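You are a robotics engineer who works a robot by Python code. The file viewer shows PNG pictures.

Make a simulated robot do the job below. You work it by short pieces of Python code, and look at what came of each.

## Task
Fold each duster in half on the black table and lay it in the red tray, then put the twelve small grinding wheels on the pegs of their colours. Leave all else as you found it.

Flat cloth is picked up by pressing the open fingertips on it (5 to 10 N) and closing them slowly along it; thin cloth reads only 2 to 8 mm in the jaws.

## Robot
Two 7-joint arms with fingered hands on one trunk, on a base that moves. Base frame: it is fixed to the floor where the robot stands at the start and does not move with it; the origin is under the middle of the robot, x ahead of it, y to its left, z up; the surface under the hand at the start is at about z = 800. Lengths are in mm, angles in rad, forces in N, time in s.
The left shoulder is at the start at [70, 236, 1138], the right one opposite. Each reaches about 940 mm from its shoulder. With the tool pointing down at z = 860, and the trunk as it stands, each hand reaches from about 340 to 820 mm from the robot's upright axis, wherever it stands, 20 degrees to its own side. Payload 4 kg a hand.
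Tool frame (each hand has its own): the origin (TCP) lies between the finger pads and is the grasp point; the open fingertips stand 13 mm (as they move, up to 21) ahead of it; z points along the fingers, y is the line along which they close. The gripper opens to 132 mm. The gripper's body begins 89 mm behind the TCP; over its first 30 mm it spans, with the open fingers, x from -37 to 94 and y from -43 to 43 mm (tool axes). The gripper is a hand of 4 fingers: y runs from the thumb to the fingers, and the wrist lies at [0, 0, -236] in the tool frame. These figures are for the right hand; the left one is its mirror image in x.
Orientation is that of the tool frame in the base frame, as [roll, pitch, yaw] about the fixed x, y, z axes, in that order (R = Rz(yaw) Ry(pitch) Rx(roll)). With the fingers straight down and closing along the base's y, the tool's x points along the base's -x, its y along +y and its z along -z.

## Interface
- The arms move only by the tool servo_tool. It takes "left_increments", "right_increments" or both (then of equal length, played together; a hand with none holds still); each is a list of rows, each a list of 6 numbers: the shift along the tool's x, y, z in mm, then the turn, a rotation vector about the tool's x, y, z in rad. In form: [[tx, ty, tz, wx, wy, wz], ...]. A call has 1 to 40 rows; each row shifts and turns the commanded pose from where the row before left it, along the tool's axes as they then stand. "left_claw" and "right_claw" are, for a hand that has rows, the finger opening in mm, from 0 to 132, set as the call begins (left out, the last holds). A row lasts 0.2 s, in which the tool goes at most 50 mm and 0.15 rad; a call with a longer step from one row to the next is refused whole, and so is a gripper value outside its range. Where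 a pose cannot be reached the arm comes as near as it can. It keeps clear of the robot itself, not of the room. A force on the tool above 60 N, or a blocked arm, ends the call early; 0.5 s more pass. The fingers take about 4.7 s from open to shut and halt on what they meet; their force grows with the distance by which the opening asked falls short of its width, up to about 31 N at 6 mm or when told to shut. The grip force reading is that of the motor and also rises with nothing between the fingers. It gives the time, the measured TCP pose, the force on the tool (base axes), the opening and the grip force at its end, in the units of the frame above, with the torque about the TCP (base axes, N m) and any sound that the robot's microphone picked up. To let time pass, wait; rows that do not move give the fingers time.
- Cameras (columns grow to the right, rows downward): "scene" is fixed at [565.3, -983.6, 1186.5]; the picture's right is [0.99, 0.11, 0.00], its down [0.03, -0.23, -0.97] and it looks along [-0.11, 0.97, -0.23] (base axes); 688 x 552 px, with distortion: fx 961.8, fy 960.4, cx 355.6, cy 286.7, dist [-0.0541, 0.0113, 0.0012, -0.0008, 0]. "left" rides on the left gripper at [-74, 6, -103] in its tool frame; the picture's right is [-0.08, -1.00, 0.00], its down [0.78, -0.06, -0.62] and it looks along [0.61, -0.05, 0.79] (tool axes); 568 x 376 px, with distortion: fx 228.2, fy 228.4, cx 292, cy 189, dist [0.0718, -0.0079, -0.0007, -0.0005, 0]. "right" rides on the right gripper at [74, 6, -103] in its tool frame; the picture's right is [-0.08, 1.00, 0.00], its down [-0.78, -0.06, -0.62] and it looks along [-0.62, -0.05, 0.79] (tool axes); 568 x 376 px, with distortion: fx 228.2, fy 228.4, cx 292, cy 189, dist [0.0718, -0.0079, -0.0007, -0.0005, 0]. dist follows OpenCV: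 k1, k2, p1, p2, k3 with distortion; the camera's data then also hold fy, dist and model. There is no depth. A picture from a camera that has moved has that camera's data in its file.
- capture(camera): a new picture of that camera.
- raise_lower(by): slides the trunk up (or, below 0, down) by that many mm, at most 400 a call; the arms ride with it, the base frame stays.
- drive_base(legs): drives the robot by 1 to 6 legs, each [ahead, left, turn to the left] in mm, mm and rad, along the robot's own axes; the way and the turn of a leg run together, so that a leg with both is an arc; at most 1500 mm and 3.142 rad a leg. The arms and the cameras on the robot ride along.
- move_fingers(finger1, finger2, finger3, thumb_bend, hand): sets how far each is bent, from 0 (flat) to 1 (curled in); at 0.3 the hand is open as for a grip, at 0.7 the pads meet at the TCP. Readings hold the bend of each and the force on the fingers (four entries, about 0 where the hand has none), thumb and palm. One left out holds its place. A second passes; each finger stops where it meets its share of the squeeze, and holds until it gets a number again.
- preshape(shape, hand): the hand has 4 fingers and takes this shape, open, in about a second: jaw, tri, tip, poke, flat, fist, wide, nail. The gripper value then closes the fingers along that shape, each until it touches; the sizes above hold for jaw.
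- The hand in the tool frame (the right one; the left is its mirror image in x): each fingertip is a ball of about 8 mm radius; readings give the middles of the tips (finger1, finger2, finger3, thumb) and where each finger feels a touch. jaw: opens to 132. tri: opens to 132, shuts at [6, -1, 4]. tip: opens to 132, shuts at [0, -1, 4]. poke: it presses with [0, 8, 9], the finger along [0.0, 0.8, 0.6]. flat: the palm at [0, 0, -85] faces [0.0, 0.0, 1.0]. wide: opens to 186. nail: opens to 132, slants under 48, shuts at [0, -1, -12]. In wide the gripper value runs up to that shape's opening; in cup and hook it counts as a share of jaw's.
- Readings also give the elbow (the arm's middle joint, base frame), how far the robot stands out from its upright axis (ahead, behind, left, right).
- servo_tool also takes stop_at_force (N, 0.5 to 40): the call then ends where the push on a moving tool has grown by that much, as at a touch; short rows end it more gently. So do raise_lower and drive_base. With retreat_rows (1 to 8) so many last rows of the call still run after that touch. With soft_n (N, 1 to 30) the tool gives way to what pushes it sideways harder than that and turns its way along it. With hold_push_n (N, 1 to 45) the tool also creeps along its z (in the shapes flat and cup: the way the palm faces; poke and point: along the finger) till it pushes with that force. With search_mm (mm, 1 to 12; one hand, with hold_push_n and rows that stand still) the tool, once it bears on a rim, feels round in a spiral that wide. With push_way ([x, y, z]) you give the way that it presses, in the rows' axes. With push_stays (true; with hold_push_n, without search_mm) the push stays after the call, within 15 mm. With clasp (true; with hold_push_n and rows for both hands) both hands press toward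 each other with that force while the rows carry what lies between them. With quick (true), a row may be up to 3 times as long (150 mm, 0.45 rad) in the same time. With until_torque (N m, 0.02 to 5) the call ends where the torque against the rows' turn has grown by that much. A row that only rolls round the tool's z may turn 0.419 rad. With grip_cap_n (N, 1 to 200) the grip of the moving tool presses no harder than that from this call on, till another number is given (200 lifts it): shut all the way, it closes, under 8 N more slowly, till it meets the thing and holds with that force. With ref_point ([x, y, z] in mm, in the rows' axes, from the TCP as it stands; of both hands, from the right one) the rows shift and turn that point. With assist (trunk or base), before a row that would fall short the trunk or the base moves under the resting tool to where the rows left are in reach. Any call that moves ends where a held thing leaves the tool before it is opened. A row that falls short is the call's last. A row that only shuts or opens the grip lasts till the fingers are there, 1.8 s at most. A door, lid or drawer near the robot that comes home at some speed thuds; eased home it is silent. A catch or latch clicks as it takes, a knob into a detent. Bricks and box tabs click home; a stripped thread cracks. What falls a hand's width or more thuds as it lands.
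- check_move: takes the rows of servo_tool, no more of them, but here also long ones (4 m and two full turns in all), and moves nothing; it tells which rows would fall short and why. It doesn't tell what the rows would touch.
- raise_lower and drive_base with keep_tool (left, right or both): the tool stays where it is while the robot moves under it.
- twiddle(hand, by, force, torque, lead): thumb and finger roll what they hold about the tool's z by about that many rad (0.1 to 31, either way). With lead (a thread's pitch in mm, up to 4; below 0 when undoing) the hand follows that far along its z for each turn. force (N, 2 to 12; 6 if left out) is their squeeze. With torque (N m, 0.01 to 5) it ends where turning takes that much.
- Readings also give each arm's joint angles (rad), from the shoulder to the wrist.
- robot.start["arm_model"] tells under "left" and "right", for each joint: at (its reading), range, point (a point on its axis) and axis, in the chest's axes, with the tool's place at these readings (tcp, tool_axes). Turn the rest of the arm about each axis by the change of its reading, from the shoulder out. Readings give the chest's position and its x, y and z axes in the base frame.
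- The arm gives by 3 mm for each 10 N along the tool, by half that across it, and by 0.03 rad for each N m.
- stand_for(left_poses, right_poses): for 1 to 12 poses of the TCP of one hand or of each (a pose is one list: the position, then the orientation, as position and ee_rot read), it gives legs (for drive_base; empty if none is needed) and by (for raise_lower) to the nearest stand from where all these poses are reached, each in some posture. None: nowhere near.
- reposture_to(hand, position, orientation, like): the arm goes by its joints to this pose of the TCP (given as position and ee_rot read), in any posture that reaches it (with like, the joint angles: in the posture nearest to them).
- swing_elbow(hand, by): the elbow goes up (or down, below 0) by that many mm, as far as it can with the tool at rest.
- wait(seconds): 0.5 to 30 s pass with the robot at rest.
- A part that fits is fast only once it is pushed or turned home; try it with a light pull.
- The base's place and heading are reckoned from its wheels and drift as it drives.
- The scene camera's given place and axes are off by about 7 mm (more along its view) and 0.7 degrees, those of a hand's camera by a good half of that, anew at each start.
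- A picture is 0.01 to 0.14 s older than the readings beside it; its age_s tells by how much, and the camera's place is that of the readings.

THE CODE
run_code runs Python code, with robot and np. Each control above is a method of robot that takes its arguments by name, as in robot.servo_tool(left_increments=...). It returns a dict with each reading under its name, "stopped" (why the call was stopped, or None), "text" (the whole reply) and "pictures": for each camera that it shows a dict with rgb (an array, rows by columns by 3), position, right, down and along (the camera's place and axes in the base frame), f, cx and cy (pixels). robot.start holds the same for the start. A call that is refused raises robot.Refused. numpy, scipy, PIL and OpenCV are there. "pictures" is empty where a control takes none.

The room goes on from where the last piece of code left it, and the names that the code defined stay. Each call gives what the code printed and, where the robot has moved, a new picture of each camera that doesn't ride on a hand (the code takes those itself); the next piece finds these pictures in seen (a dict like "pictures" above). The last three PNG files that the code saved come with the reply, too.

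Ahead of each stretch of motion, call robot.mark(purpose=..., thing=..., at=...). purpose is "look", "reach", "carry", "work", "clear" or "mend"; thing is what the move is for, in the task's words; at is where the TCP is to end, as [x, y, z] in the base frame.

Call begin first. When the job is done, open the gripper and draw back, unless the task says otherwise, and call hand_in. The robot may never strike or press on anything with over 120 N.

Request:
begin()

```text
The code runs in /workdir/runs/start0.
time_s: 0.0
left_position: [392.0, 394.3, 1023.8]
left_ee_rot: [-3.138, -0.002, 3.133]
left_force: [0.0, 0.0, 0.0]
left_torque: [0.0, 0.0, 0.0]
left_grip_width: 131.8
left_finger_force: 0.1
left_shape: jaw
left_bend: [0.3, 0.3, 0.3, 0.3]
left_finger forces: [0.0, 0.0, 0.1, 0.0, 0.0, 0.0]
left_fingertips: [[-23.1, 74.1, 5.3], [-0.2, 74.3, 5.7], [23.5, 74.0, 4.7], [0.2, -76.0, 4.3]]
left_joint angles: [-0.051, 2.271, 0.262, 2.142, -1.281, 0.672, -2.365]
left_elbow: [112.1, 495.9, 1365.9]
right_position: [482.8, 60.8, 1023.9]
right_ee_rot: [3.14, 0.004, -3.141]
right_force: [0.0, 0.0, 0.0]
right_torque: [0.0, 0.0, 0.0]
right_grip_width: 132.0
right_finger_force: 0.1
right_shape: jaw
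right_bend: [0.3, 0.3, 0.3, 0.3]
right_finger forces: [0.0, 0.1, 0.0, 0.1, 0.0, 0.0]
right_fingertips: [[22.8, 74.1, 5.2], [-0.3, 73.8, 4.1], [-23.6, 73.8, 5.6], [-1.1, -75.6, 3.9]]
right_joint angles: [2.316, -0.009, -1.923, 1.545, -1.23, 0.747, 1.552]
right_elbow: [333.0, -203.0, 1365.2]
trunk travel left (down, up): [-617.0, 323.0]
robot x, y, heading: [3.2, -1.9, 0.003]
stands out: [530.0, 290.0, 580.0, 300.0]
chest position: [3.2, 2.0, 1137.8]
chest axes: [[1.0, 0.0, -0.0028], [0.0, 1.0, -0.0017], [0.0028, 0.0017, 1.0]]
at 0 s; pictures: scene
```

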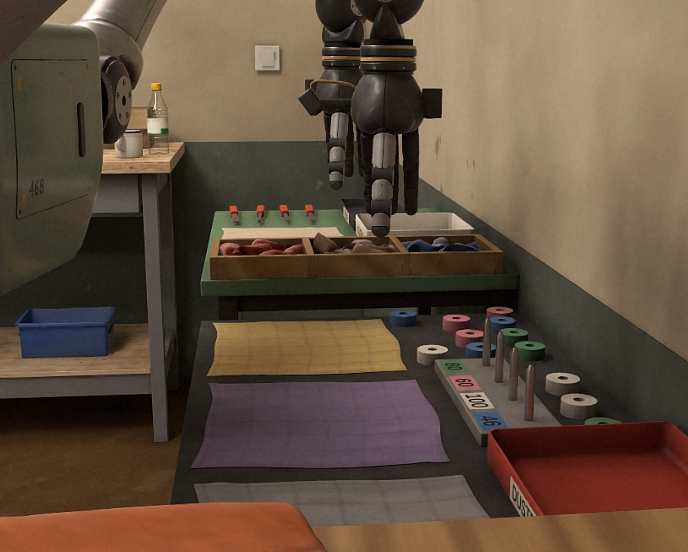

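```python
from PIL import Image
import cv2, json
print(robot.start.keys())
print(robot.start["arm_model"])
def save(p,name,scale=2):
    im=Image.fromarray(p['rgb'])
    im=im.resize((im.width*scale,im.height*scale),Image.LANCZOS); im.save(name)
pl=robot.capture(camera='left'); pr=robot.capture(camera='right'); ps=robot.capture(camera='scene')
print(pl.keys())
print(pl['text'])
for k,p in (('left',pl),('right',pr),('scene',ps)):
    q=p['pictures'][k]
    print({a:b for a,b in q.items() if a!='rgb'})
    save(q,k+'.png')
```

```text
dict_keys(['stopped', 'text', 'time_s', 'left_position', 'left_ee_rot', 'left_force', 'left_torque', 'left_grip_width', 'left_finger_force', 'left_shape', 'left_bend', 'left_finger forces', 'left_fingertips', 'left_joint angles', 'left_elbow', 'right_position', 'right_ee_rot', 'right_force', 'right_torque', 'right_grip_width', 'right_finger_force', 'right_shape', 'right_bend', 'right_finger forces', 'right_fingertips', 'right_joint angles', 'right_elbow', 'trunk travel left (down, up)', 'robot x, y, heading', 'stands out', 'chest position', 'chest axes', 'pictures', 'arm_model'])
{'left': {'at': [-0.04974, 2.2705, 0.2618, 2.14152, -1.2816, 0.6716, -2.36405], 'range': [[-1.15192, 2.96706], [-0.40143, 2.56563], [-2.56563, 2.56563], [0.03491, 2.51327], [-1.46608, 1.46608], [-2.00713, 2.00713], [-3.00197, 3.00197]], 'point': [[66.8, 160.3, 0.7], [66.8, 233.5, 0.9], [69.9, 313.1, 68.0], [107.9, 493.6, 229.6], [350.3, 356.0, 187.5], [385.1, 390.5, 126.2], [385.3, 390.5, 71.2]], 'axis': [[0.0, -1.0, -0.0017], [0.9989, 0.0001, -0.0469], [-0.0302, -0.7639, -0.6446], [0.2238, 0.6233, -0.7492], [-0.5517, -0.5527, -0.6246], [-0.7063, 0.7079, -0.0026], [-0.004, -0.0004, 1.0]], 'slides': [False, False, False, False, False, False, False], 'tcp': [386.1, 390.6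, -110.2], 'tool_axes': [[-1.0, 0.009, -0.004], [0.009, 1.0, 0.0004], [0.004, 0.0004, -1.0]]}, 'right': {'at': [2.31535, -0.00785, -1.92248, 1.54497, -1.22976, 0.7463, 1.55212], 'range': [[-1.15192, 2.96706], [-0.40143, 2.56563], [-2.56563, 2.56563], [0.03491, 2.51327], [-1.46608, 1.46608], [-2.00713, 2.00713], [-3.00197, 3.00197]], 'point': [[66.8, -164.2, 0.2], [66.8, -237.5, 0.1], [143.2, -236.8, 70.9], [328.8, -205.7, 228.1], [420.9, 56.9, 182.8], [474.8, 56.1, 125.7], [475.3, 56.4, 70.7]], 'axis': [[0.0, -1.0, -0.0017], [0.6797, 0.0013, -0.7335], [0.7335, 0.0067, 0.6797], [-0.6401, 0.3433, 0.6874], [0.7274, -0.0175, 0.686], [0.0192, 0.9998, 0.0052], [0.0098, 0.005, -0.9999]], 'slides': [False, False, False, False, False, False, False], 'tcp': [477.1, 57.3, -110.6], 'tool_axes': [[-1.0, 0.0006, -0.0098], [0.0005, 1.0, 0.005], [0.0098, 0.005, -0.9999]]}}
dict_keys(['stopped', 'text', 'taken', 'pictures'])
taken
{'position': array([ 466. ,  399.9, 1127.2]), 'right': array([ 0.0685, -0.9977,  0.0022]), 'down': array([-0.7847, -0.0525,  0.6177]), 'along': array([-0.6161, -0.044 , -0.7864]), 'f': 228.2, 'cx': 292.0, 'cy': 189.0, 'fy': 228.4, 'dist': array([ 0.0718, -0.0079, -0.0007, -0.0005,  0.    ]), 'model': 'radial', 'age_s': 0.026}
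{'position': array([ 408.4,   66.6, 1126.4]), 'right': array([0.078 , 0.997 , 0.0024]), 'down': array([ 0.7819, -0.0628,  0.6201]), 'along': array([ 0.6185, -0.0464, -0.7844]), 'f': 228.2, 'cx': 292.0, 'cy': 189.0, 'fy': 228.4, 'dist': array([ 0.0718, -0.0079, -0.0007, -0.0005,  0.    ]), 'model': 'radial', 'age_s': 0.028}
{'position': array([ 565.3, -983.6, 1186.5]), 'right': array([0.994 , 0.1091, 0.    ]), 'down': array([ 0.025 , -0.2274, -0.9735]), 'along': array([-0.1062,  0.9677, -0.2287]), 'f': 961.8, 'cx': 355.6, 'cy': 286.7, 'fy': 960.4, 'dist': array([-0.0541,  0.0113,  0.0012, -0.0008,  0.    ]), 'model': 'radial', 'age_s': 0.057}
at 0 s; pictures: left.png, right.png, scene.png
```

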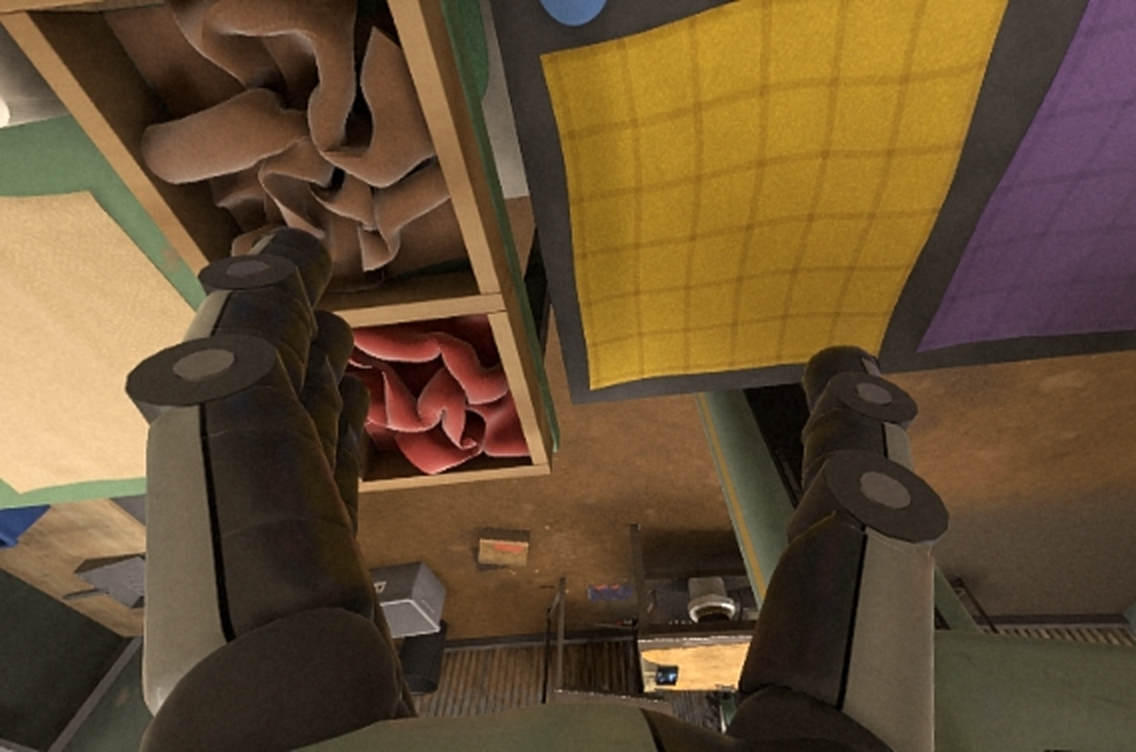

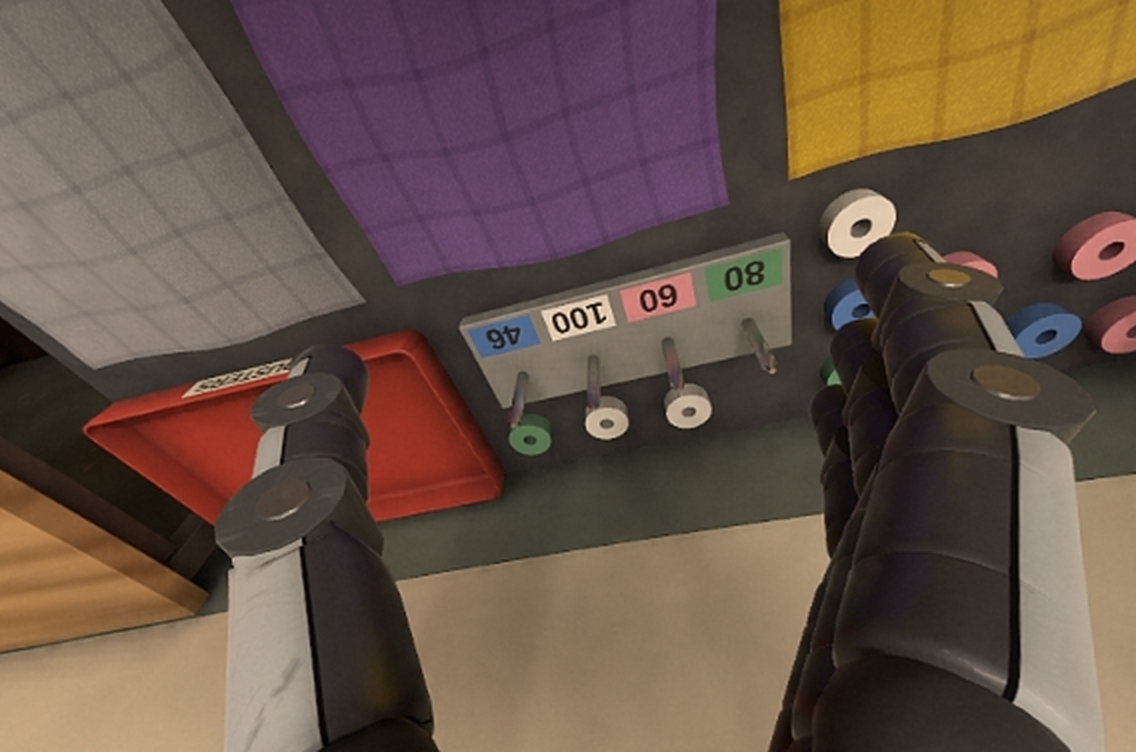

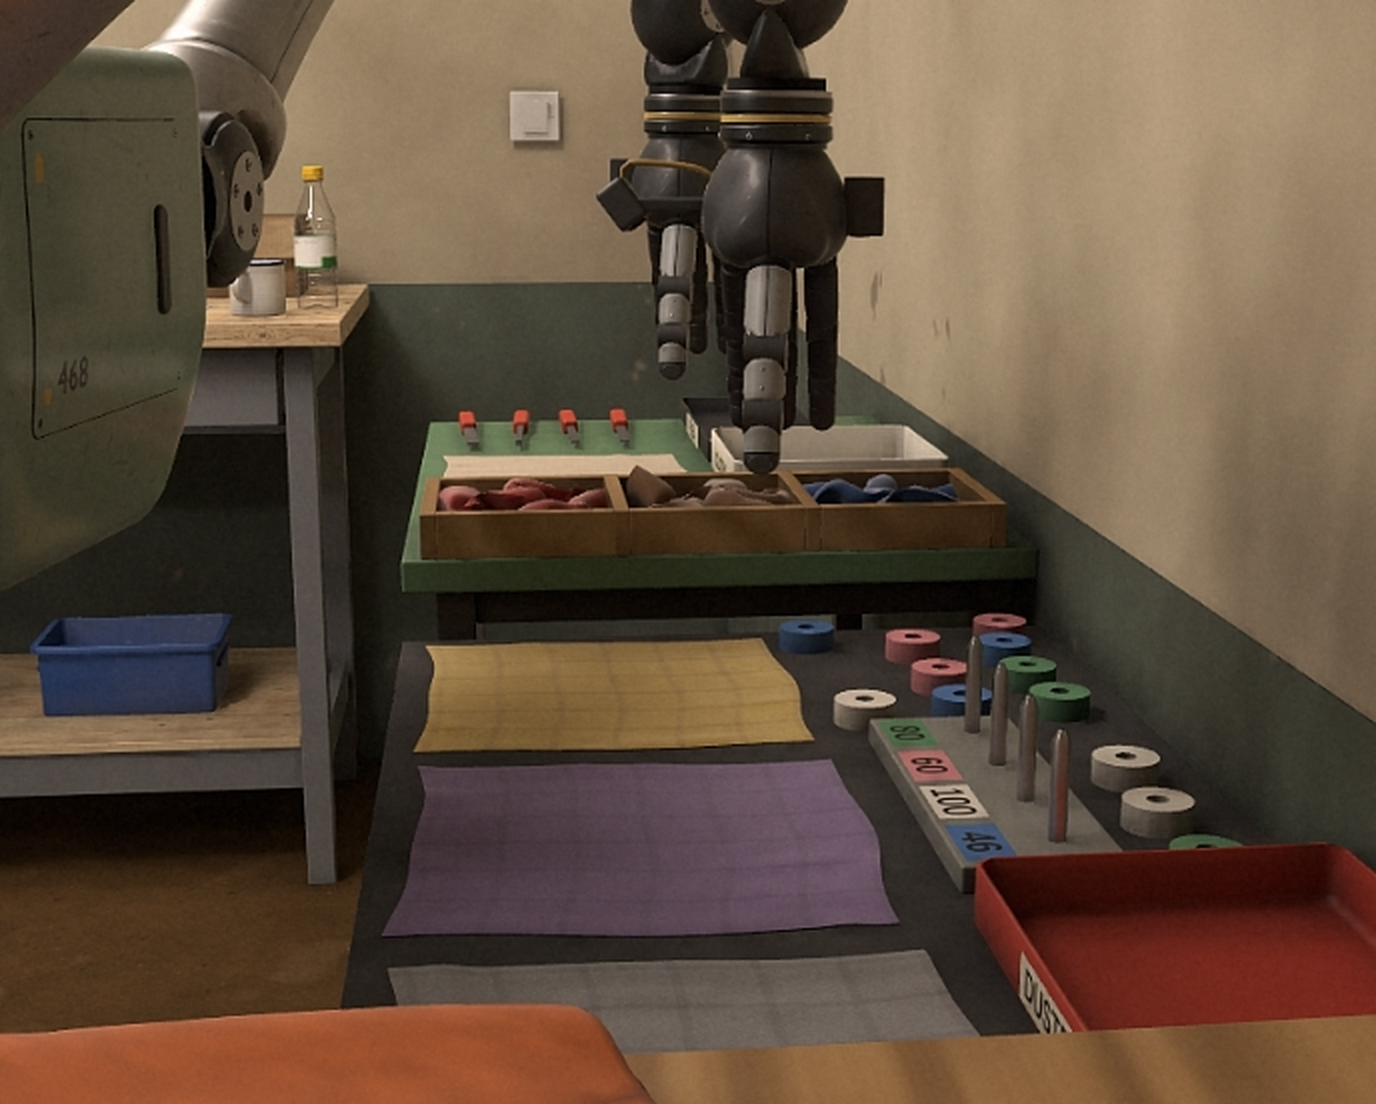

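```python
from scipy.spatial.transform import Rotation as Rot
P0={'left':pl['pictures']['left'],'right':pr['pictures']['right'],'scene':ps['pictures']['scene']}
def K(p): return np.array([[p['f'],0,p['cx']],[0,p.get('fy',p['f']),p['cy']],[0,0,1.]])
def ray(p,u,v):
    n=cv2.undistortPointsIter(np.array([[[u,v]]],float),K(p),np.array(p['dist'],float),None,None,(cv2.TERM_CRITERIA_COUNT|cv2.TERM_CRITERIA_EPS,100,1e-9))[0,0]
    d=n[0]*np.array(p['right'])+n[1]*np.array(p['down'])+np.array(p['along'])
    return np.array(p['position'],float),d/np.linalg.norm(d)
def onz(p,u,v,z):
    o,d=ray(p,u,v); return o+d*(z-o[2])/d[2]
def proj(p,X):
    X=np.atleast_2d(np.array(X,float))-np.array(p['position'])
    c=np.stack([X@np.array(p['right']),X@np.array(p['down']),X@np.array(p['along'])],1)
    uv,_=cv2.projectPoints(c,np.zeros(3),np.zeros(3),K(p),np.array(p['dist'],float))
    return uv[:,0]
def tri(obs):
    A=np.zeros((3,3));b=np.zeros(3);rs=[]
    for p,u,v in obs:
        o,d=ray(p,u,v);M=np.eye(3)-np.outer(d,d);A+=M;b+=M@o;rs.append((o,d))
    X=np.linalg.solve(A,b)
    return X,[round(float(np.linalg.norm(np.cross(X-o,d))),1) for o,d in rs]
np.set_printoptions(precision=1,suppress=True,linewidth=160)
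L,R,S=P0['left'],P0['right'],P0['scene']
h=lambda u,v:((u+.5)/2-.5,(v+.5)/2-.5)
for n,obs in {
 'y far-right':[(R,*h(789,179)),(S,*h(815,741))],
 'p far-left':[(R,*h(728,204)),(S,*h(832,761))],
 'p far-right':[(R,*h(398,285)),(S,*h(899,923))],
 'g far-left':[(R,*h(365,301)),(S,*h(923,951))],
 'y near-left':[(L,*h(590,389)),(S,*h(427,646))],
 'y far-left':[(L,*h(541,55)),(S,*h(765,639))],
 'p near-left':[(L,*h(917,351)),(S,*h(419,767))],
 'white1':[(R,*h(861,228)),(S,*h(865,698))],
 'white2':[(R,*h(688,410)),(S,*h(1126,756))],
 'white3':[(R,*h(606,423)),(S,*h(1158,799))],
 'peg80 top':[(R,*h(772,371)),(S,*h(976,636))],
 'peg80 base':[(R,*h(748,323)),(S,*h(973,731))],
 'peg46 base':[(R,*h(522,376)),(S,*h(1058,840))],
 'tray c':[(R,*h(413,333)),(S,*h(978,863))],
 'tray far':[(R,*h(501,494)),(S,*h(1335,845))],
}.items(): print(n,*tri(obs))
def ortho(p,z,x0=250,x1=900,y0=-500,y1=500,s=1.3):
    xs=np.arange(x1,x0,-1/s);ys=np.arange(y1,y0,-1/s)
    X,Y=np.meshgrid(xs,ys,indexing='ij')
    pts=np.stack([X.ravel(),Y.ravel(),np.full(X.size,z)],1)
    c=pts-np.array(p['position'])
    a=c@np.array(p['along']);x=c@np.array(p['right'])/a;y=c@np.array(p['down'])/a
    k1,k2,p1,p2,k3=p['dist'];r2=x*x+y*y;f=1+k1*r2+k2*r2*r2
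    u=p['f']*(x*f+2*p1*x*y+p2*(r2+2*x*x))+p['cx'];v=p['fy']*(y*f+p1*(r2+2*y*y)+2*p2*x*y)+p['cy']
    bad=(a<=0)|(r2>4);u[bad]=-10
    im=cv2.remap(p['rgb'],u.reshape(X.shape).astype('f4'),v.reshape(X.shape).astype('f4'),cv2.INTER_CUBIC)
    im=np.ascontiguousarray(im)
    st=50 if s<3 else (20 if s<6 else 10)
    ov=im.copy()
    for gx in range(int(np.ceil(x0/st))*st,int(x1),st):
        r=int((x1-gx)*s);cv2.line(ov,(0,r),(im.shape[1],r),(0,255,255),1)
    for gy in range(int(np.ceil(y0/st))*st,int(y1),st):
        r=int((y1-gy)*s);cv2.line(ov,(r,0),(r,im.shape[0]),(0,255,255),1)
    im=cv2.addWeighted(im,.8,ov,.2,0)
    for gx in range(int(np.ceil(x0/st))*st,int(x1),st):
        r=int((x1-gx)*s);cv2.putText(im,str(gx),(2,r-2),0,.4,(0,255,255),1)
    for gy in range(int(np.ceil(y0/st))*st,int(y1),st):
        r=int((y1-gy)*s);cv2.putText(im,str(gy),(r+2,12),0,.4,(0,255,255),1)
    return im
for k in P0: Image.fromarray(ortho(P0[k],800)).save('o_'+k+'.png')
```

```text
y far-right [505.3 195.4 800.2] [2.7, 2.7]
p far-left [517.9 157.7 799.8] [2.6, 2.6]
p far-right [561.7 -89.6 799.5] [0.9, 0.9]
g far-left [ 573.8 -120.1  798.8] [1.0, 1.0]
y near-left [201.2 376.  804.1] [0.1, 0.1]
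y far-left [447.5 422.5 804.6] [4.2, 4.2]
p near-left [263.2 107.8 803.8] [2.6, 2.6]
white1 [535.9 242.1 816.5] [3.3, 3.3]
white2 [695.  139.2 815.9] [1.8, 1.8]
white3 [705.6  64.  815.8] [1.8, 1.8]
peg80 top [604.5 177.9 878.4] [2.5, 2.5]
peg80 base [604.9 179.5 816.1] [2.7, 2.7]
peg46 base [645.   -5.5 815.1] [1.5, 1.5]
tray c [595.3 -79.4 826.3] [4.4, 4.4]
tray far [779.9 -46.6 833.3] [1.0, 1.0]
at 0 s; pictures: o_left.png, o_right.png, o_scene.png
```

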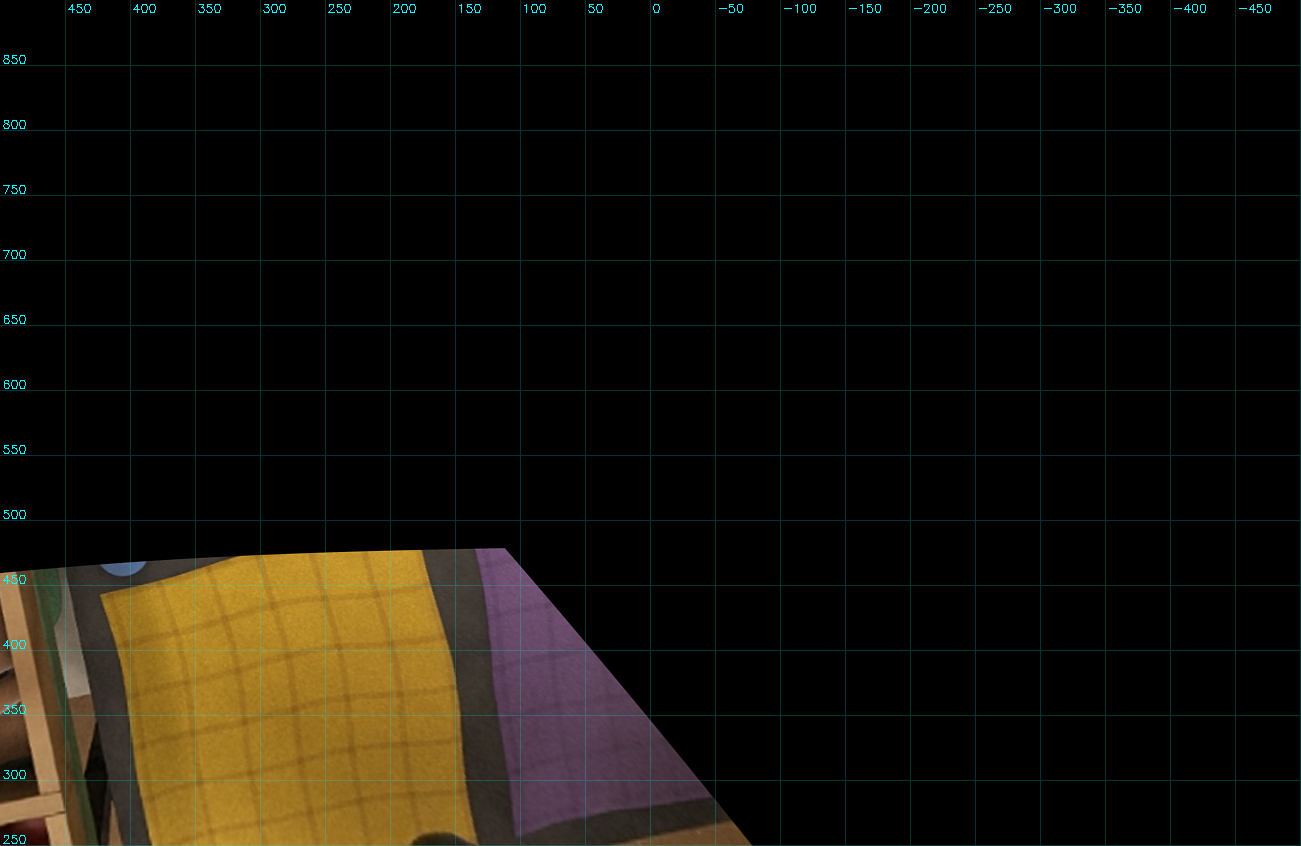

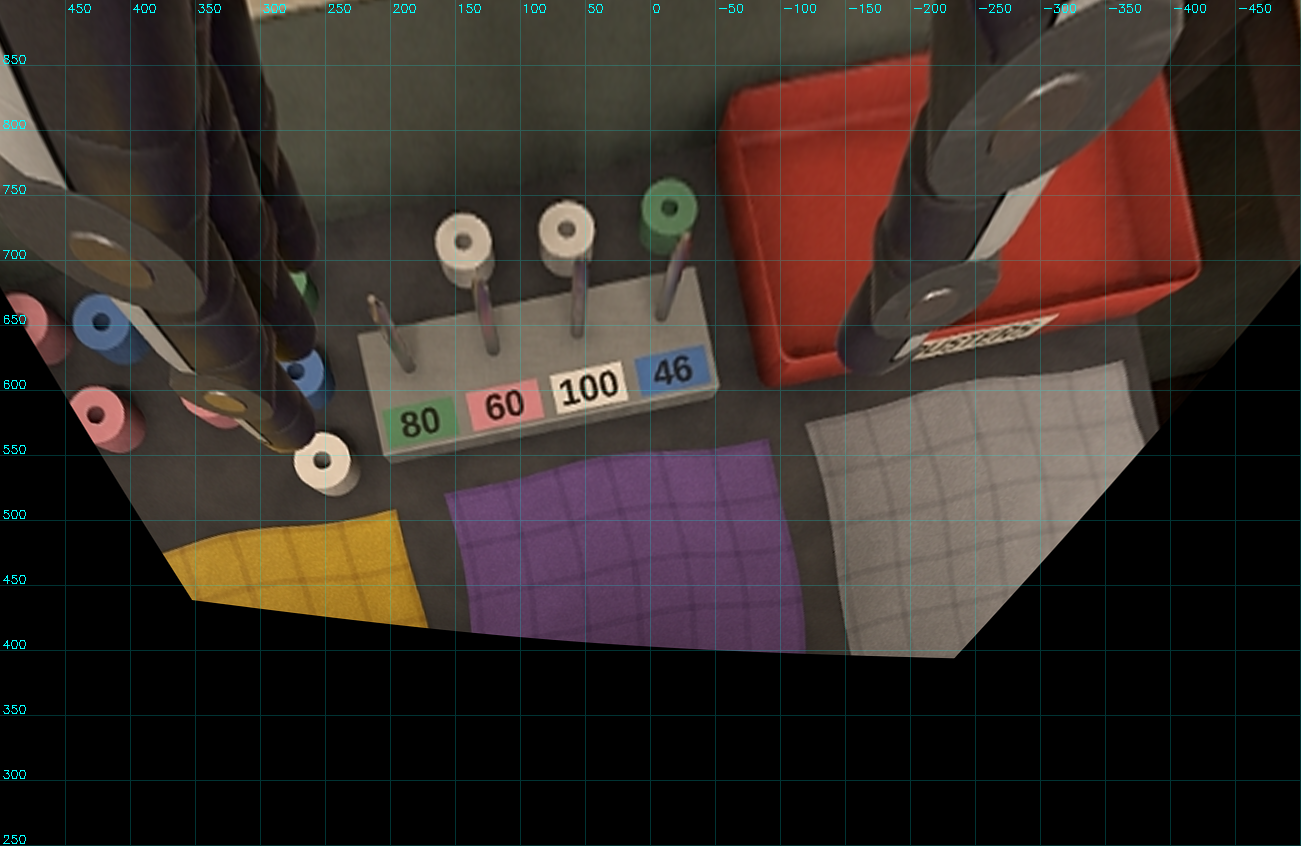

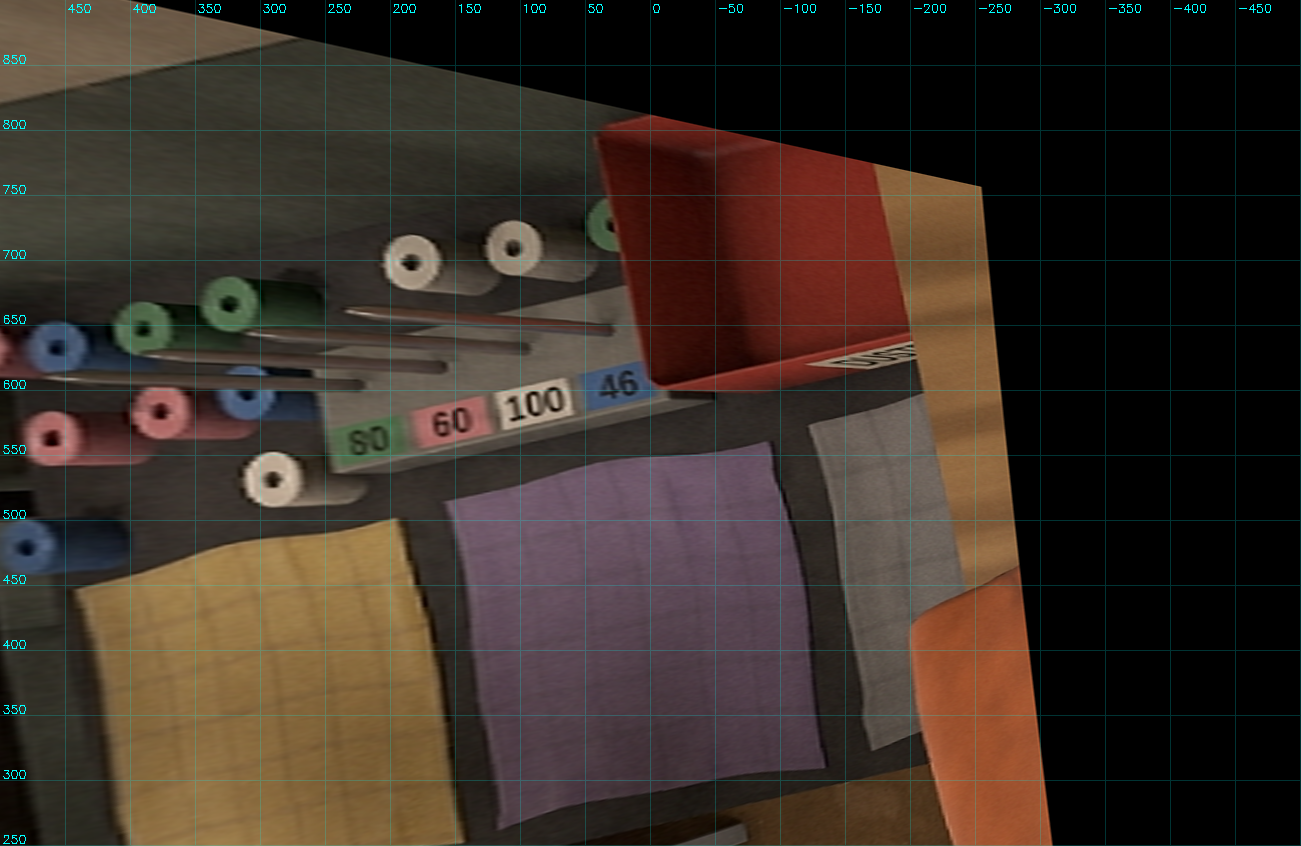

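```python
TH=np.radians(12.0)
U=np.array([np.cos(TH),np.sin(TH),0]);V=np.array([-np.sin(TH),np.cos(TH),0]);Z=np.array([0,0,1.])
T2B=np.stack([U,V,Z],1)
def B(u,v,z): return T2B@np.array([u,v,z],float)
def T(p): return T2B.T@np.array(p,float)
def ortho(p,z,x0=200,x1=850,y0=-600,y1=450,s=1.3,grid=True):
    xs=np.arange(x1,x0,-1/s);ys=np.arange(y1,y0,-1/s)
    X,Y=np.meshgrid(xs,ys,indexing='ij')
    pts=np.stack([X.ravel(),Y.ravel(),np.full(X.size,z)],1)@T2B.T
    c=pts-np.array(p['position'])
    a=c@np.array(p['along']);x=c@np.array(p['right'])/a;y=c@np.array(p['down'])/a
    k1,k2,p1,p2,k3=p['dist'];r2=x*x+y*y;f=1+k1*r2+k2*r2*r2
    u=p['f']*(x*f+2*p1*x*y+p2*(r2+2*x*x))+p['cx'];v=p['fy']*(y*f+p1*(r2+2*y*y)+2*p2*x*y)+p['cy']
    bad=(a<=0)|(r2>4);u[bad]=-10
    im=cv2.remap(p['rgb'],u.reshape(X.shape).astype('f4'),v.reshape(X.shape).astype('f4'),cv2.INTER_CUBIC)
    im=np.ascontiguousarray(im)
    if not grid: return im
    st=50 if s<2.4 else (20 if s<6 else 10)
    ov=im.copy()
    for gx in range(int(np.ceil(x0/st))*st,int(x1),st):
        r=int(round((x1-gx)*s));cv2.line(ov,(0,r),(im.shape[1],r),(0,255,255),1)
    for gy in range(int(np.ceil(y0/st))*st,int(y1),st):
        r=int(round((y1-gy)*s));cv2.line(ov,(r,0),(r,im.shape[0]),(0,255,255),1)
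    im=cv2.addWeighted(im,.8,ov,.2,0)
    for gx in range(int(np.ceil(x0/st))*st,int(x1),st):
        r=int((x1-gx)*s);cv2.putText(im,str(gx),(2,r-2),0,.4,(0,255,255),1)
    for gy in range(int(np.ceil(y0/st))*st,int(y1),st):
        r=int((y1-gy)*s);cv2.putText(im,str(gy),(r+2,12),0,.4,(0,255,255),1)
    return im
for k in P0: Image.fromarray(ortho(P0[k],801)).save('o_'+k+'.png')
# wooden table edge
def plane(p,a,b):
    o,d1=ray(p,*a);_,d2=ray(p,*b);n=np.cross(d1,d2);return o,n/np.linalg.norm(n)
o,n=plane(S,h(625,1055),h(1376,1017))
for px in [(0,468),(100,535),(197,612),(0,437),(207,597)]:
    oo,d=ray(R,*h(*px));t=(o-oo)@n/(d@n);print('wood edge',px,T(oo+t*d))
for z in (860,900,940,980):
    print(z,[T(onz(S,*h(*px),z)) for px in [(0,1035),(580,1005),(650,1100),(625,1055),(1376,1017)]])
print('green corner',[T(x) if i==0 else x for i,x in enumerate(tri([(L,*h(557,450)),(S,*h(402,563))]))])
print('box corner',[T(x) if i==0 else x for i,x in enumerate(tri([(L,*h(549,472)),(S,*h(420,515))]))])
print('black corner',[T(x) if i==0 else x for i,x in enumerate(tri([(L,*h(573,404)),(S,*h(403,643))]))])
for n_,px in {'blue':(806,625),'pink1':(912,636),'pink2':(999,620),'blue2':(1004,639),'green1':(1028,663),'pink3':(940,665),'blue3':(962,691),'green2':(1059,689),'w1':(865,698),'w2':(1126,756),'w3':(1158,799),'green3':(1207,844)}.items():
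    print(n_,T(onz(S,*h(*px),816)))
for px in [(86,431),(413,333),(501,494)]: print('tray',T(onz(R,*h(*px),832)))
```

```text
wood edge (0, 468) [ 554.9 -498.2  886.1]
wood edge (100, 535) [ 637.8 -503.7  888.9]
wood edge (197, 612) [ 759.7 -518.   896.2]
wood edge (0, 437) [ 535.3 -482.8  878.1]
wood edge (207, 597) [ 749.7 -503.8  888.9]
860 [array([ 151.9, -411. ,  860. ]), array([ 365.9, -405.5,  860. ]), array([ 387.3, -481.3,  860. ]), array([ 380.6, -447.5,  860. ]), array([ 663.3, -447.8,  860. ])]
900 [array([ 176. , -492.9,  900. ]), array([ 363.8, -488.1,  900. ]), array([ 382.6, -554.6,  900. ]), array([ 376.7, -525. ,  900. ]), array([ 624.7, -525.2,  900. ])]
940 [array([ 200. , -574.8,  940. ]), array([ 361.6, -570.6,  940. ]), array([ 377.8, -627.9,  940. ]), array([ 372.8, -602.4,  940. ]), array([ 586.2, -602.6,  940. ])]
980 [array([ 224.1, -656.7,  980. ]), array([ 359.5, -653.2,  980. ]), array([ 373. , -701.2,  980. ]), array([ 368.8, -679.9,  980. ]), array([ 547.6, -680. ,  980. ])]
green corner [array([257.4, 357.2, 860.6]), [1.0, 1.0]]
box corner [array([272.2, 359. , 896.9]), [1.2, 1.2]]
black corner [array([256.3, 344.7, 801.6]), [0.3, 0.3]]
blue [560.2 314.  816. ]
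pink1 [633.6 274.4 816. ]
pink2 [709.4 314.1 816. ]
blue2 [699.5 259.2 816. ]
green1 [700.4 194.  816. ]
pink3 [637.5 195.3 816. ]
blue3 [638.5 131.5 816. ]
green2 [704.6 129.3 816. ]
w1 [571.  122.2 816. ]
w2 [706.2 -12.2 816. ]
w3 [700.9 -87.8 816. ]
green3 [ 704.2 -158.1  816. ]
tray [ 571.6 -501.9  832. ]
tray [ 558.  -196.6  832. ]
tray [ 756.2 -209.1  832. ]
at 0 s; pictures: o_left.png, o_right.png, o_scene.png
```

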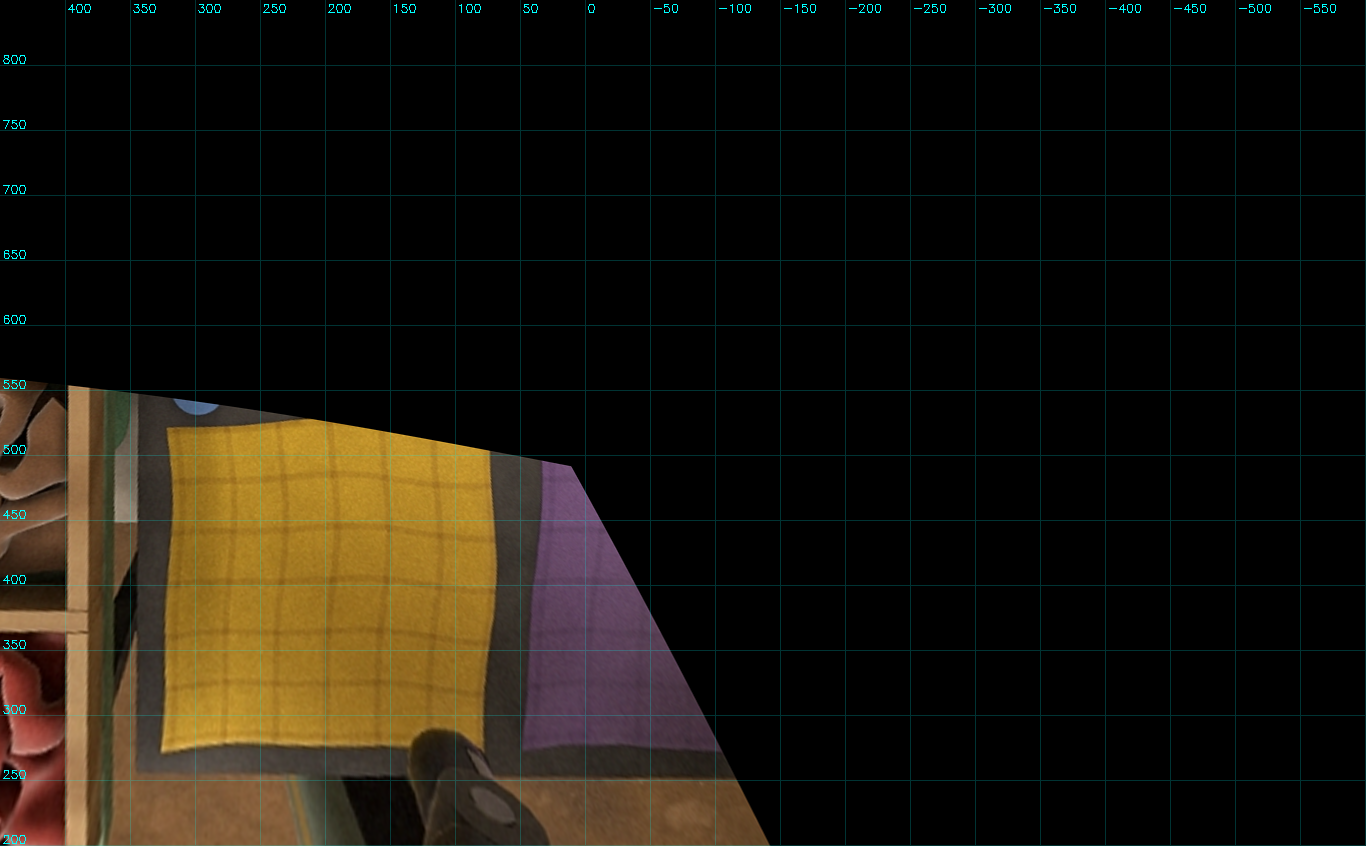

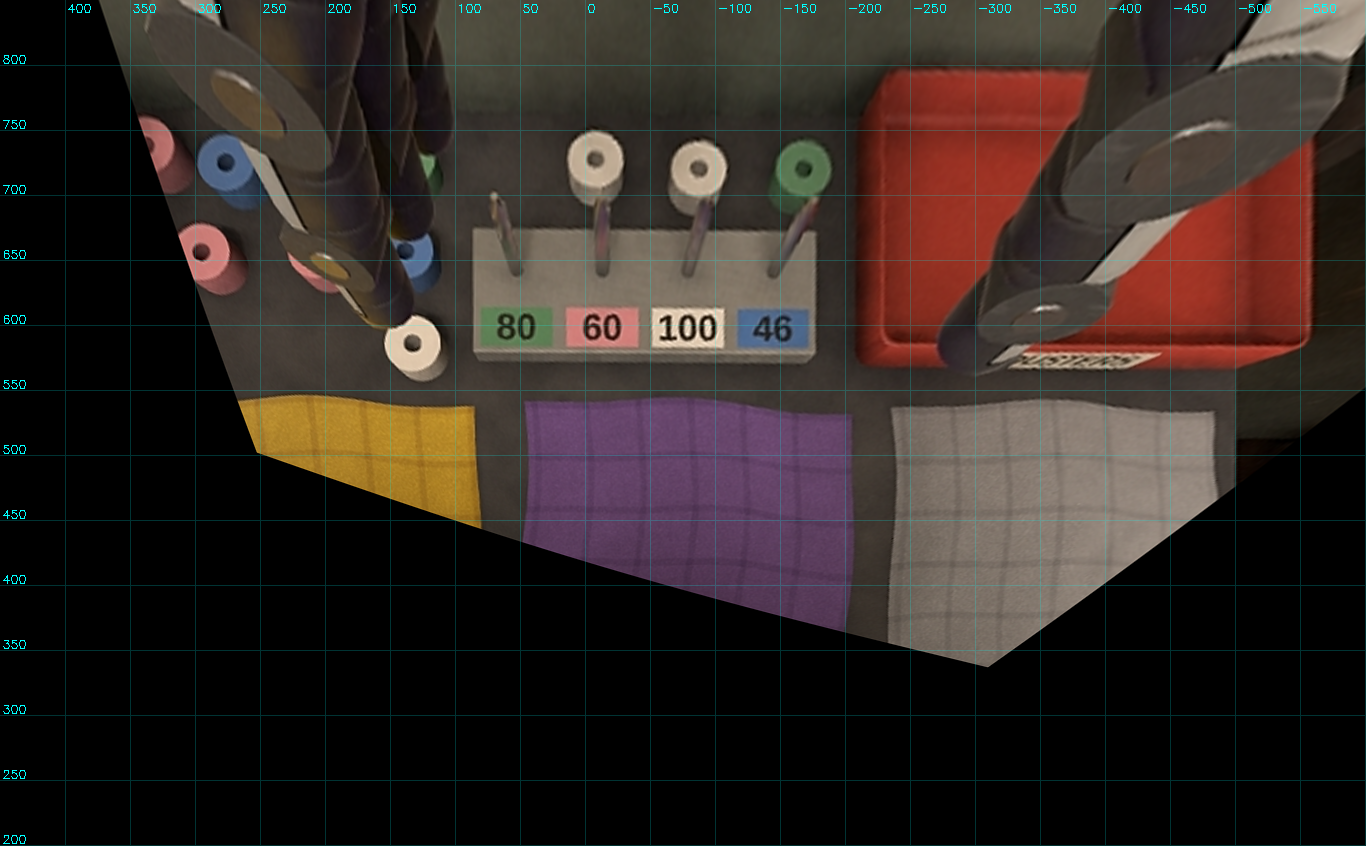

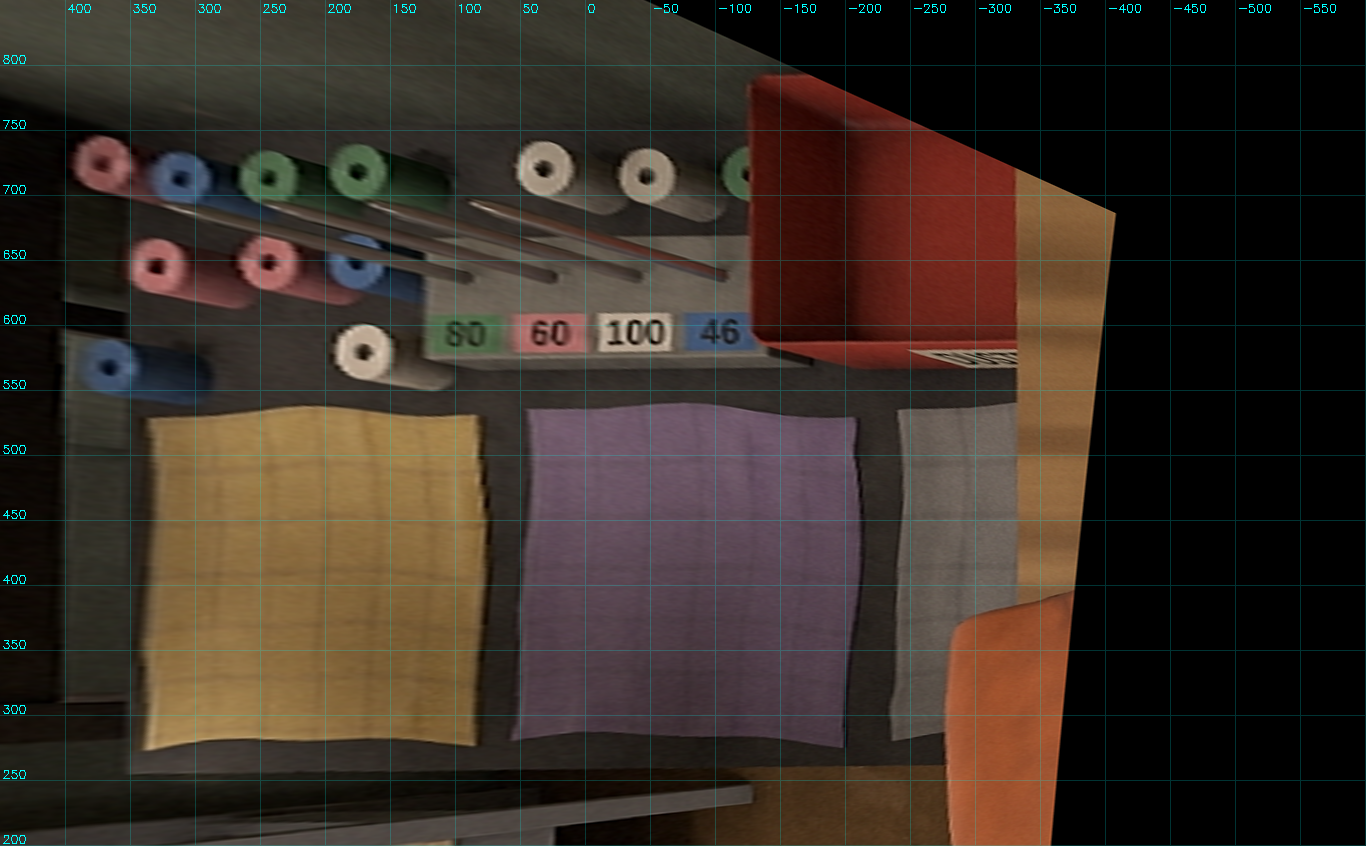

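```python
from scipy.spatial.transform import Slerp
from scipy.optimize import least_squares
from scipy.interpolate import CubicSpline, PchipInterpolator
AM=robot.start['arm_model']
def fk(side,q):
    m=AM[side];Rm=np.eye(3);t=np.zeros(3);pts=[]
    for i in range(7):
        a=np.array(m['axis'][i]);a=a/np.linalg.norm(a);p=np.array(m['point'][i])
        pts.append(Rm@p+t)
        Ri=Rot.from_rotvec(a*(q[i]-m['at'][i])).as_matrix()
        t=Rm@(p-Ri@p)+t;Rm=Rm@Ri
    return Rm@np.array(m['tcp'])+t,Rm@np.array(m['tool_axes']).T,pts
def ori(psi=180,tilt=0,lean=0):
    # psi: direction thumb->fingers in table axes (deg); tilt>0: fingers point toward +u; lean>0: fingers point toward +v
    a=np.radians(psi);y=np.array([np.cos(a),np.sin(a),0]);z=np.array([0,0,-1.]);x=np.cross(y,z)
    M=Rot.from_rotvec([np.radians(lean),0,0]).as_matrix()@Rot.from_rotvec([0,-np.radians(tilt),0]).as_matrix()@np.stack([x,y,z],1)
    return T2B@M
def ik(side,p,Rm,stand=(0,0,0,1138),q0=None):
    c=B(stand[0],stand[1],stand[3]);Rb=Rot.from_euler('z',stand[2],degrees=True).as_matrix()
    p=Rb.T@(p-c);Rm=Rb.T@Rm;m=AM[side];rg=np.array(m['range']);mid=rg.mean(1);hw=(rg[:,1]-rg[:,0])/2
    def f(q):
        a,b,_=fk(side,q);return np.r_[a-p,200*Rot.from_matrix(b@Rm.T).as_rotvec(),1.0*((q-mid)/hw)**3]
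    r=least_squares(f,np.clip(q0 if q0 is not None else m['at'],rg[:,0]+.03,rg[:,1]-.03),bounds=(rg[:,0]+.02,rg[:,1]-.02))
    return r.x,np.linalg.norm(r.fun[:6]),fk(side,r.x)[2][3]
last=robot.start
CMD={s:(np.array(last[s+'_position'],float),Rot.from_euler('xyz',last[s+'_ee_rot']).as_matrix()) for s in('left','right')}
def rows_from(p,Rm,poses):
    out=[]
    for q,Q in poses:
        out.append([float(x) for x in np.r_[Rm.T@(q-p),Rot.from_matrix(Rm.T@Q).as_rotvec()]]);p,Rm=q,Q
    return out
for nm,lv,rv in (('yellow',272,107),('purple',3,-163)):
  for u in (407,):
    way=lambda v:[(B(u,v,900),ori()),(B(u,v,818),ori()),(B(u,v,950),ori()),(B(u+100,v,820),ori()),(B(u-60,v,820),ori(tilt=20))]
    r=robot.check_move(left_increments=rows_from(*CMD['left'],way(lv)),right_increments=rows_from(*CMD['right'],way(rv)))
    print(nm,r['text'])
for px in [(628,232),(597,197),(650,190),(885,180),(885,235),(845,235),(703,215),(720,130),(833,130)]:
    o,d=ray(S,*h(*px));X=o+d*(60.8-o[1])/d[1];print(px,X-np.array(last['right_position']))
for z in (200,300,400): print(z,[onz(L,*h(*px),z) for px in [(697,397),(760,595),(745,390),(795,510)]])
```

```text
yellow left hand would fall short: row 5 (row 5: joint 4 at its end (1 is at the shoulder); short by 73.0 mm and 0.157 rad; the last pose is in reach with the trunk moved by 150.0 mm; with assist the robot looks for a place from which the rows are in reach)
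right hand would fall short: row 4 (row 4: joint 2, 5 at its end (1 is at the shoulder); short by 21.0 mm and 0.0 rad; the last pose is in reach with the trunk moved by 50.0 mm; with assist the robot looks for a place from which the rows are in reach)
left fingertips at the last pose, as now bent (base frame): [[211.0, 346.0, 791.0], [216.0, 323.0, 791.0], [220.0, 301.0, 791.0], [353.0, 352.0, 843.0]]
right fingertips at the last pose, as now bent (base frame): [[255.0, 140.0, 791.0], [250.0, 162.0, 791.0], [245.0, 185.0, 791.0], [387.0, 191.0, 843.0]]
purple left hand would fall short: row 1, 2, 3, 4, 5 (row 1: joint 1, 2 at its end (1 is at the shoulder); short by 34.0 mm and 0.192 rad; another posture of the arm reaches the last pose; with assist the robot looks for a place from which the rows are in reach)
left fingertips at the last pose, as now bent (base frame): [[267.0, 83.0, 790.0], [271.0, 60.0, 790.0], [276.0, 38.0, 790.0], [409.0, 89.0, 843.0]]
right fingertips at the last pose, as now bent (base frame): [[311.0, -125.0, 790.0], [306.0, -102.0, 790.0], [301.0, -80.0, 790.0], [443.0, -73.0, 843.0]]
(628, 232) [-77.8   0.  105.4]
(597, 197) [-94.5   0.  124.1]
(650, 190) [-65.6   0.  127.9]
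(885, 180) [ 60.6   0.  133.7]
(885, 235) [ 61.2   0.  104.7]
(845, 235) [ 39.8   0.  104.5]
(703, 215) [-36.8   0.  114.7]
(720, 130) [-27.6   0.  159.7]
(833, 130) [ 32.6   0.  159.7]
200 [array([-302.8,   45.2,  200. ]), array([-1305.1,  -423.2,   200. ]), array([-270.6,  -73.7,  200. ]), array([-759. , -375.2,  200. ])]
300 [array([-219.9,   83.5,  300. ]), array([-1114. ,  -334.4,   300. ]), array([-191.2,  -22.6,  300. ]), array([-626.9, -291.6,  300. ])]
400 [array([-137. ,  121.7,  400. ]), array([-923. , -245.7,  400. ]), array([-111.7,   28.5,  400. ]), array([-494.7, -208. ,  400. ])]
at 0 s; pictures: scene
```

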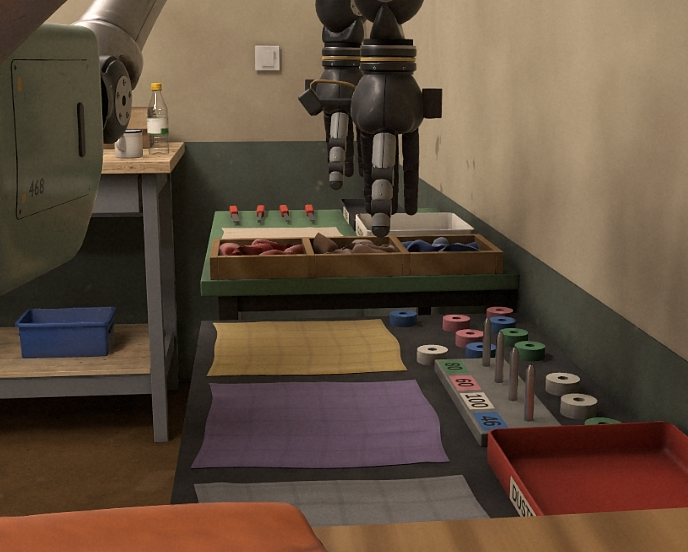

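```python
import time
def prep(side):
    m=AM[side];ax=np.array(m['axis']);ax/=np.linalg.norm(ax,axis=1)[:,None]
    return ax,np.array(m['point']),np.array(m['at']),np.array(m['tcp']),np.array(m['tool_axes']).T,np.array(m['range'])
MM={s:prep(s) for s in AM}
def rod(a,t):
    Kx=np.array([[0,-a[2],a[1]],[a[2],0,-a[0]],[-a[1],a[0],0]]);return np.eye(3)+np.sin(t)*Kx+(1-np.cos(t))*Kx@Kx
def fkj(side,q):
    ax,pt,at,tcp,ta,rg=MM[side];Rm=np.eye(3);t=np.zeros(3);P=[];A=[]
    for i in range(7):
        P.append(Rm@pt[i]+t);A.append(Rm@ax[i]);Ri=rod(ax[i],q[i]-at[i]);t=Rm@(pt[i]-Ri@pt[i])+t;Rm=Rm@Ri
    x=Rm@tcp+t;P=np.array(P);A=np.array(A)
    return x,Rm@ta,np.r_[np.cross(A,x-P).T,200*A.T],P
def ik2(side,p,Rm,stand,q0,n=60):
    c=B(stand[0],stand[1],stand[3]);Rb=Rot.from_euler('z',stand[2],degrees=True).as_matrix()
    p=Rb.T@(p-c);Rm=Rb.T@Rm;rg=MM[side][5];q=np.array(q0,float)
    for i in range(n):
        x,Q,J,P=fkj(side,q);e=np.r_[p-x,200*Rot.from_matrix(Rm@Q.T).as_rotvec()]
        Ji=J.T@np.linalg.inv(J@J.T+100*np.eye(6));g=np.exp(-(q-rg[:,0])/.25)-np.exp(-(rg[:,1]-q)/.25)
        dq=Ji@e+(np.eye(7)-Ji@J)@g*(.3 if i<n-6 else 0)
        dq*=min(1,.3/(np.abs(dq).max()+1e-9));q=np.clip(q+dq,rg[:,0],rg[:,1])
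    mg=np.minimum(q-rg[:,0],rg[:,1]-q)
    return q,np.linalg.norm(e),mg.min(),int(mg.argmin())+1,Rb@P[3]+c
np.set_printoptions(precision=2,suppress=True,linewidth=170)
def ev(stand,poses,verbose=False):
    out=[]
    for s,k in(('left',1),('right',-1)):
        q=AM[s]['at'];o=[]
        for (u,v,z,t) in poses:
            q,e,mg,j,el=ik2(s,B(u,v+k*83,z),ori(tilt=t),stand,q)
            o.append('%.2f(j%d)'%(mg,j) if e<2 else 'X%d'%e)
            if verbose: print(s,(u,v,z,t),q,T(el))
        out.append(s[0]+':'+' '.join(o))
    return '  '.join(out)
fold=lambda v:[(407,v,818,0),(407,v,960,0),(350,v,822,10),(500,v,822,0)]
tray=[(720,-352,1000,20),(610,-352,835,20)]
for zc in (1138,1240,1340,1440):
    print(zc,'yellow',ev((0,0,0,zc),fold(195)))
    print(zc,'yellow',ev((0,120,12,zc),fold(195)))
    print(zc,'purple',ev((0,-240,12,zc),fold(-80)))
    print(zc,'grey  ',ev((0,-240,12,zc),fold(-357)))
    print(zc,'tray  ',ev((0,-240,12,zc),tray))
```

```text
1138 yellow l:0.12(j4) 0.10(j4) X95 0.35(j2)  r:0.00(j2) 0.05(j2) X5 X52
1138 yellow l:X6 0.02(j2) X18 X26  r:0.45(j5) 0.46(j5) 0.23(j4) 0.41(j5)
1138 purple l:0.15(j2) 0.18(j2) X33 0.05(j2)  r:0.32(j2) 0.37(j2) 0.23(j2) 0.29(j2)
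1138 grey   l:X183 X142 X198 X209  r:0.27(j4) 0.26(j4) X25 0.33(j5)
1138 tray   l:X296 X244  r:0.32(j5) 0.38(j5)
1240 yellow l:0.25(j1) 0.09(j4) 0.00(j4) 0.16(j1)  r:X6 0.02(j2) X10 X75
1240 yellow l:X68 0.00(j2) X78 X97  r:0.41(j5) 0.46(j5) 0.36(j5) 0.40(j5)
1240 purple l:0.01(j1) 0.17(j2) 0.02(j1) X27  r:0.30(j2) 0.33(j2) 0.21(j2) 0.27(j2)
1240 grey   l:X249 X164 X272 X268  r:0.35(j5) 0.25(j4) 0.11(j4) 0.36(j5)
1240 tray   l:X301 X304  r:0.37(j5) 0.45(j5)
1340 yellow l:X60 0.19(j4) X79 X71  r:X6 X4 0.04(j2) X134
1340 yellow l:X182 X28 X196 X202  r:0.39(j5) 0.42(j5) 0.33(j5) 0.39(j5)
1340 purple l:X123 0.10(j2) X125 X151  r:0.30(j2) 0.30(j2) 0.26(j2) 0.25(j2)
1340 grey   l:X334 X219 X366 X348  r:0.41(j5) 0.33(j5) 0.35(j4) 0.42(j5)
1340 tray   l:X334 X385  r:0.43(j5) 0.56(j5)
1440 yellow l:X228 0.03(j1) X259 X229  r:0.03(j2) 0.05(j2) 0.26(j2) X129
1440 yellow l:X306 X132 X325 X321  r:0.41(j5) 0.39(j5) 0.38(j5) 0.40(j5)
1440 purple l:X264 X64 X275 X283  r:0.30(j2) 0.30(j2) 0.31(j5) 0.17(j2)
1440 grey   l:X434 X296 X474 X443  r:0.51(j5) 0.38(j5) 0.63(j4) 0.48(j5)
1440 tray   l:X394 X482  r:0.52(j5) 0.74(j5)
at 0 s; pictures: none, as the robot has not moved
```

```python
rng=np.random.default_rng(0)
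for s,v in(('left',83),('right',-83)):
    rg=MM[s][5];sol=[]
    for i in range(25):
        q,e,mg,j,el=ik2(s,B(430,v,820),ori(),(0,0,12,1240),rng.uniform(rg[:,0],rg[:,1]),n=120)
        if e<2 and not any(np.abs(q-a).max()<.15 for a in sol): sol.append(q);print(s,q,round(mg,2),j,T(el))
```

```text
left [ 1.71  0.35 -2.11  1.94 -1.07 -0.05 -0.03] 0.4 5 [ 401.24  327.26 1271.8 ]
right [ 1.71  0.34 -2.11  1.93 -1.07 -0.04 -0.02] 0.4 5 [ 402.24 -327.85 1271.16]
at 0 s; pictures: none, as the robot has not moved
```

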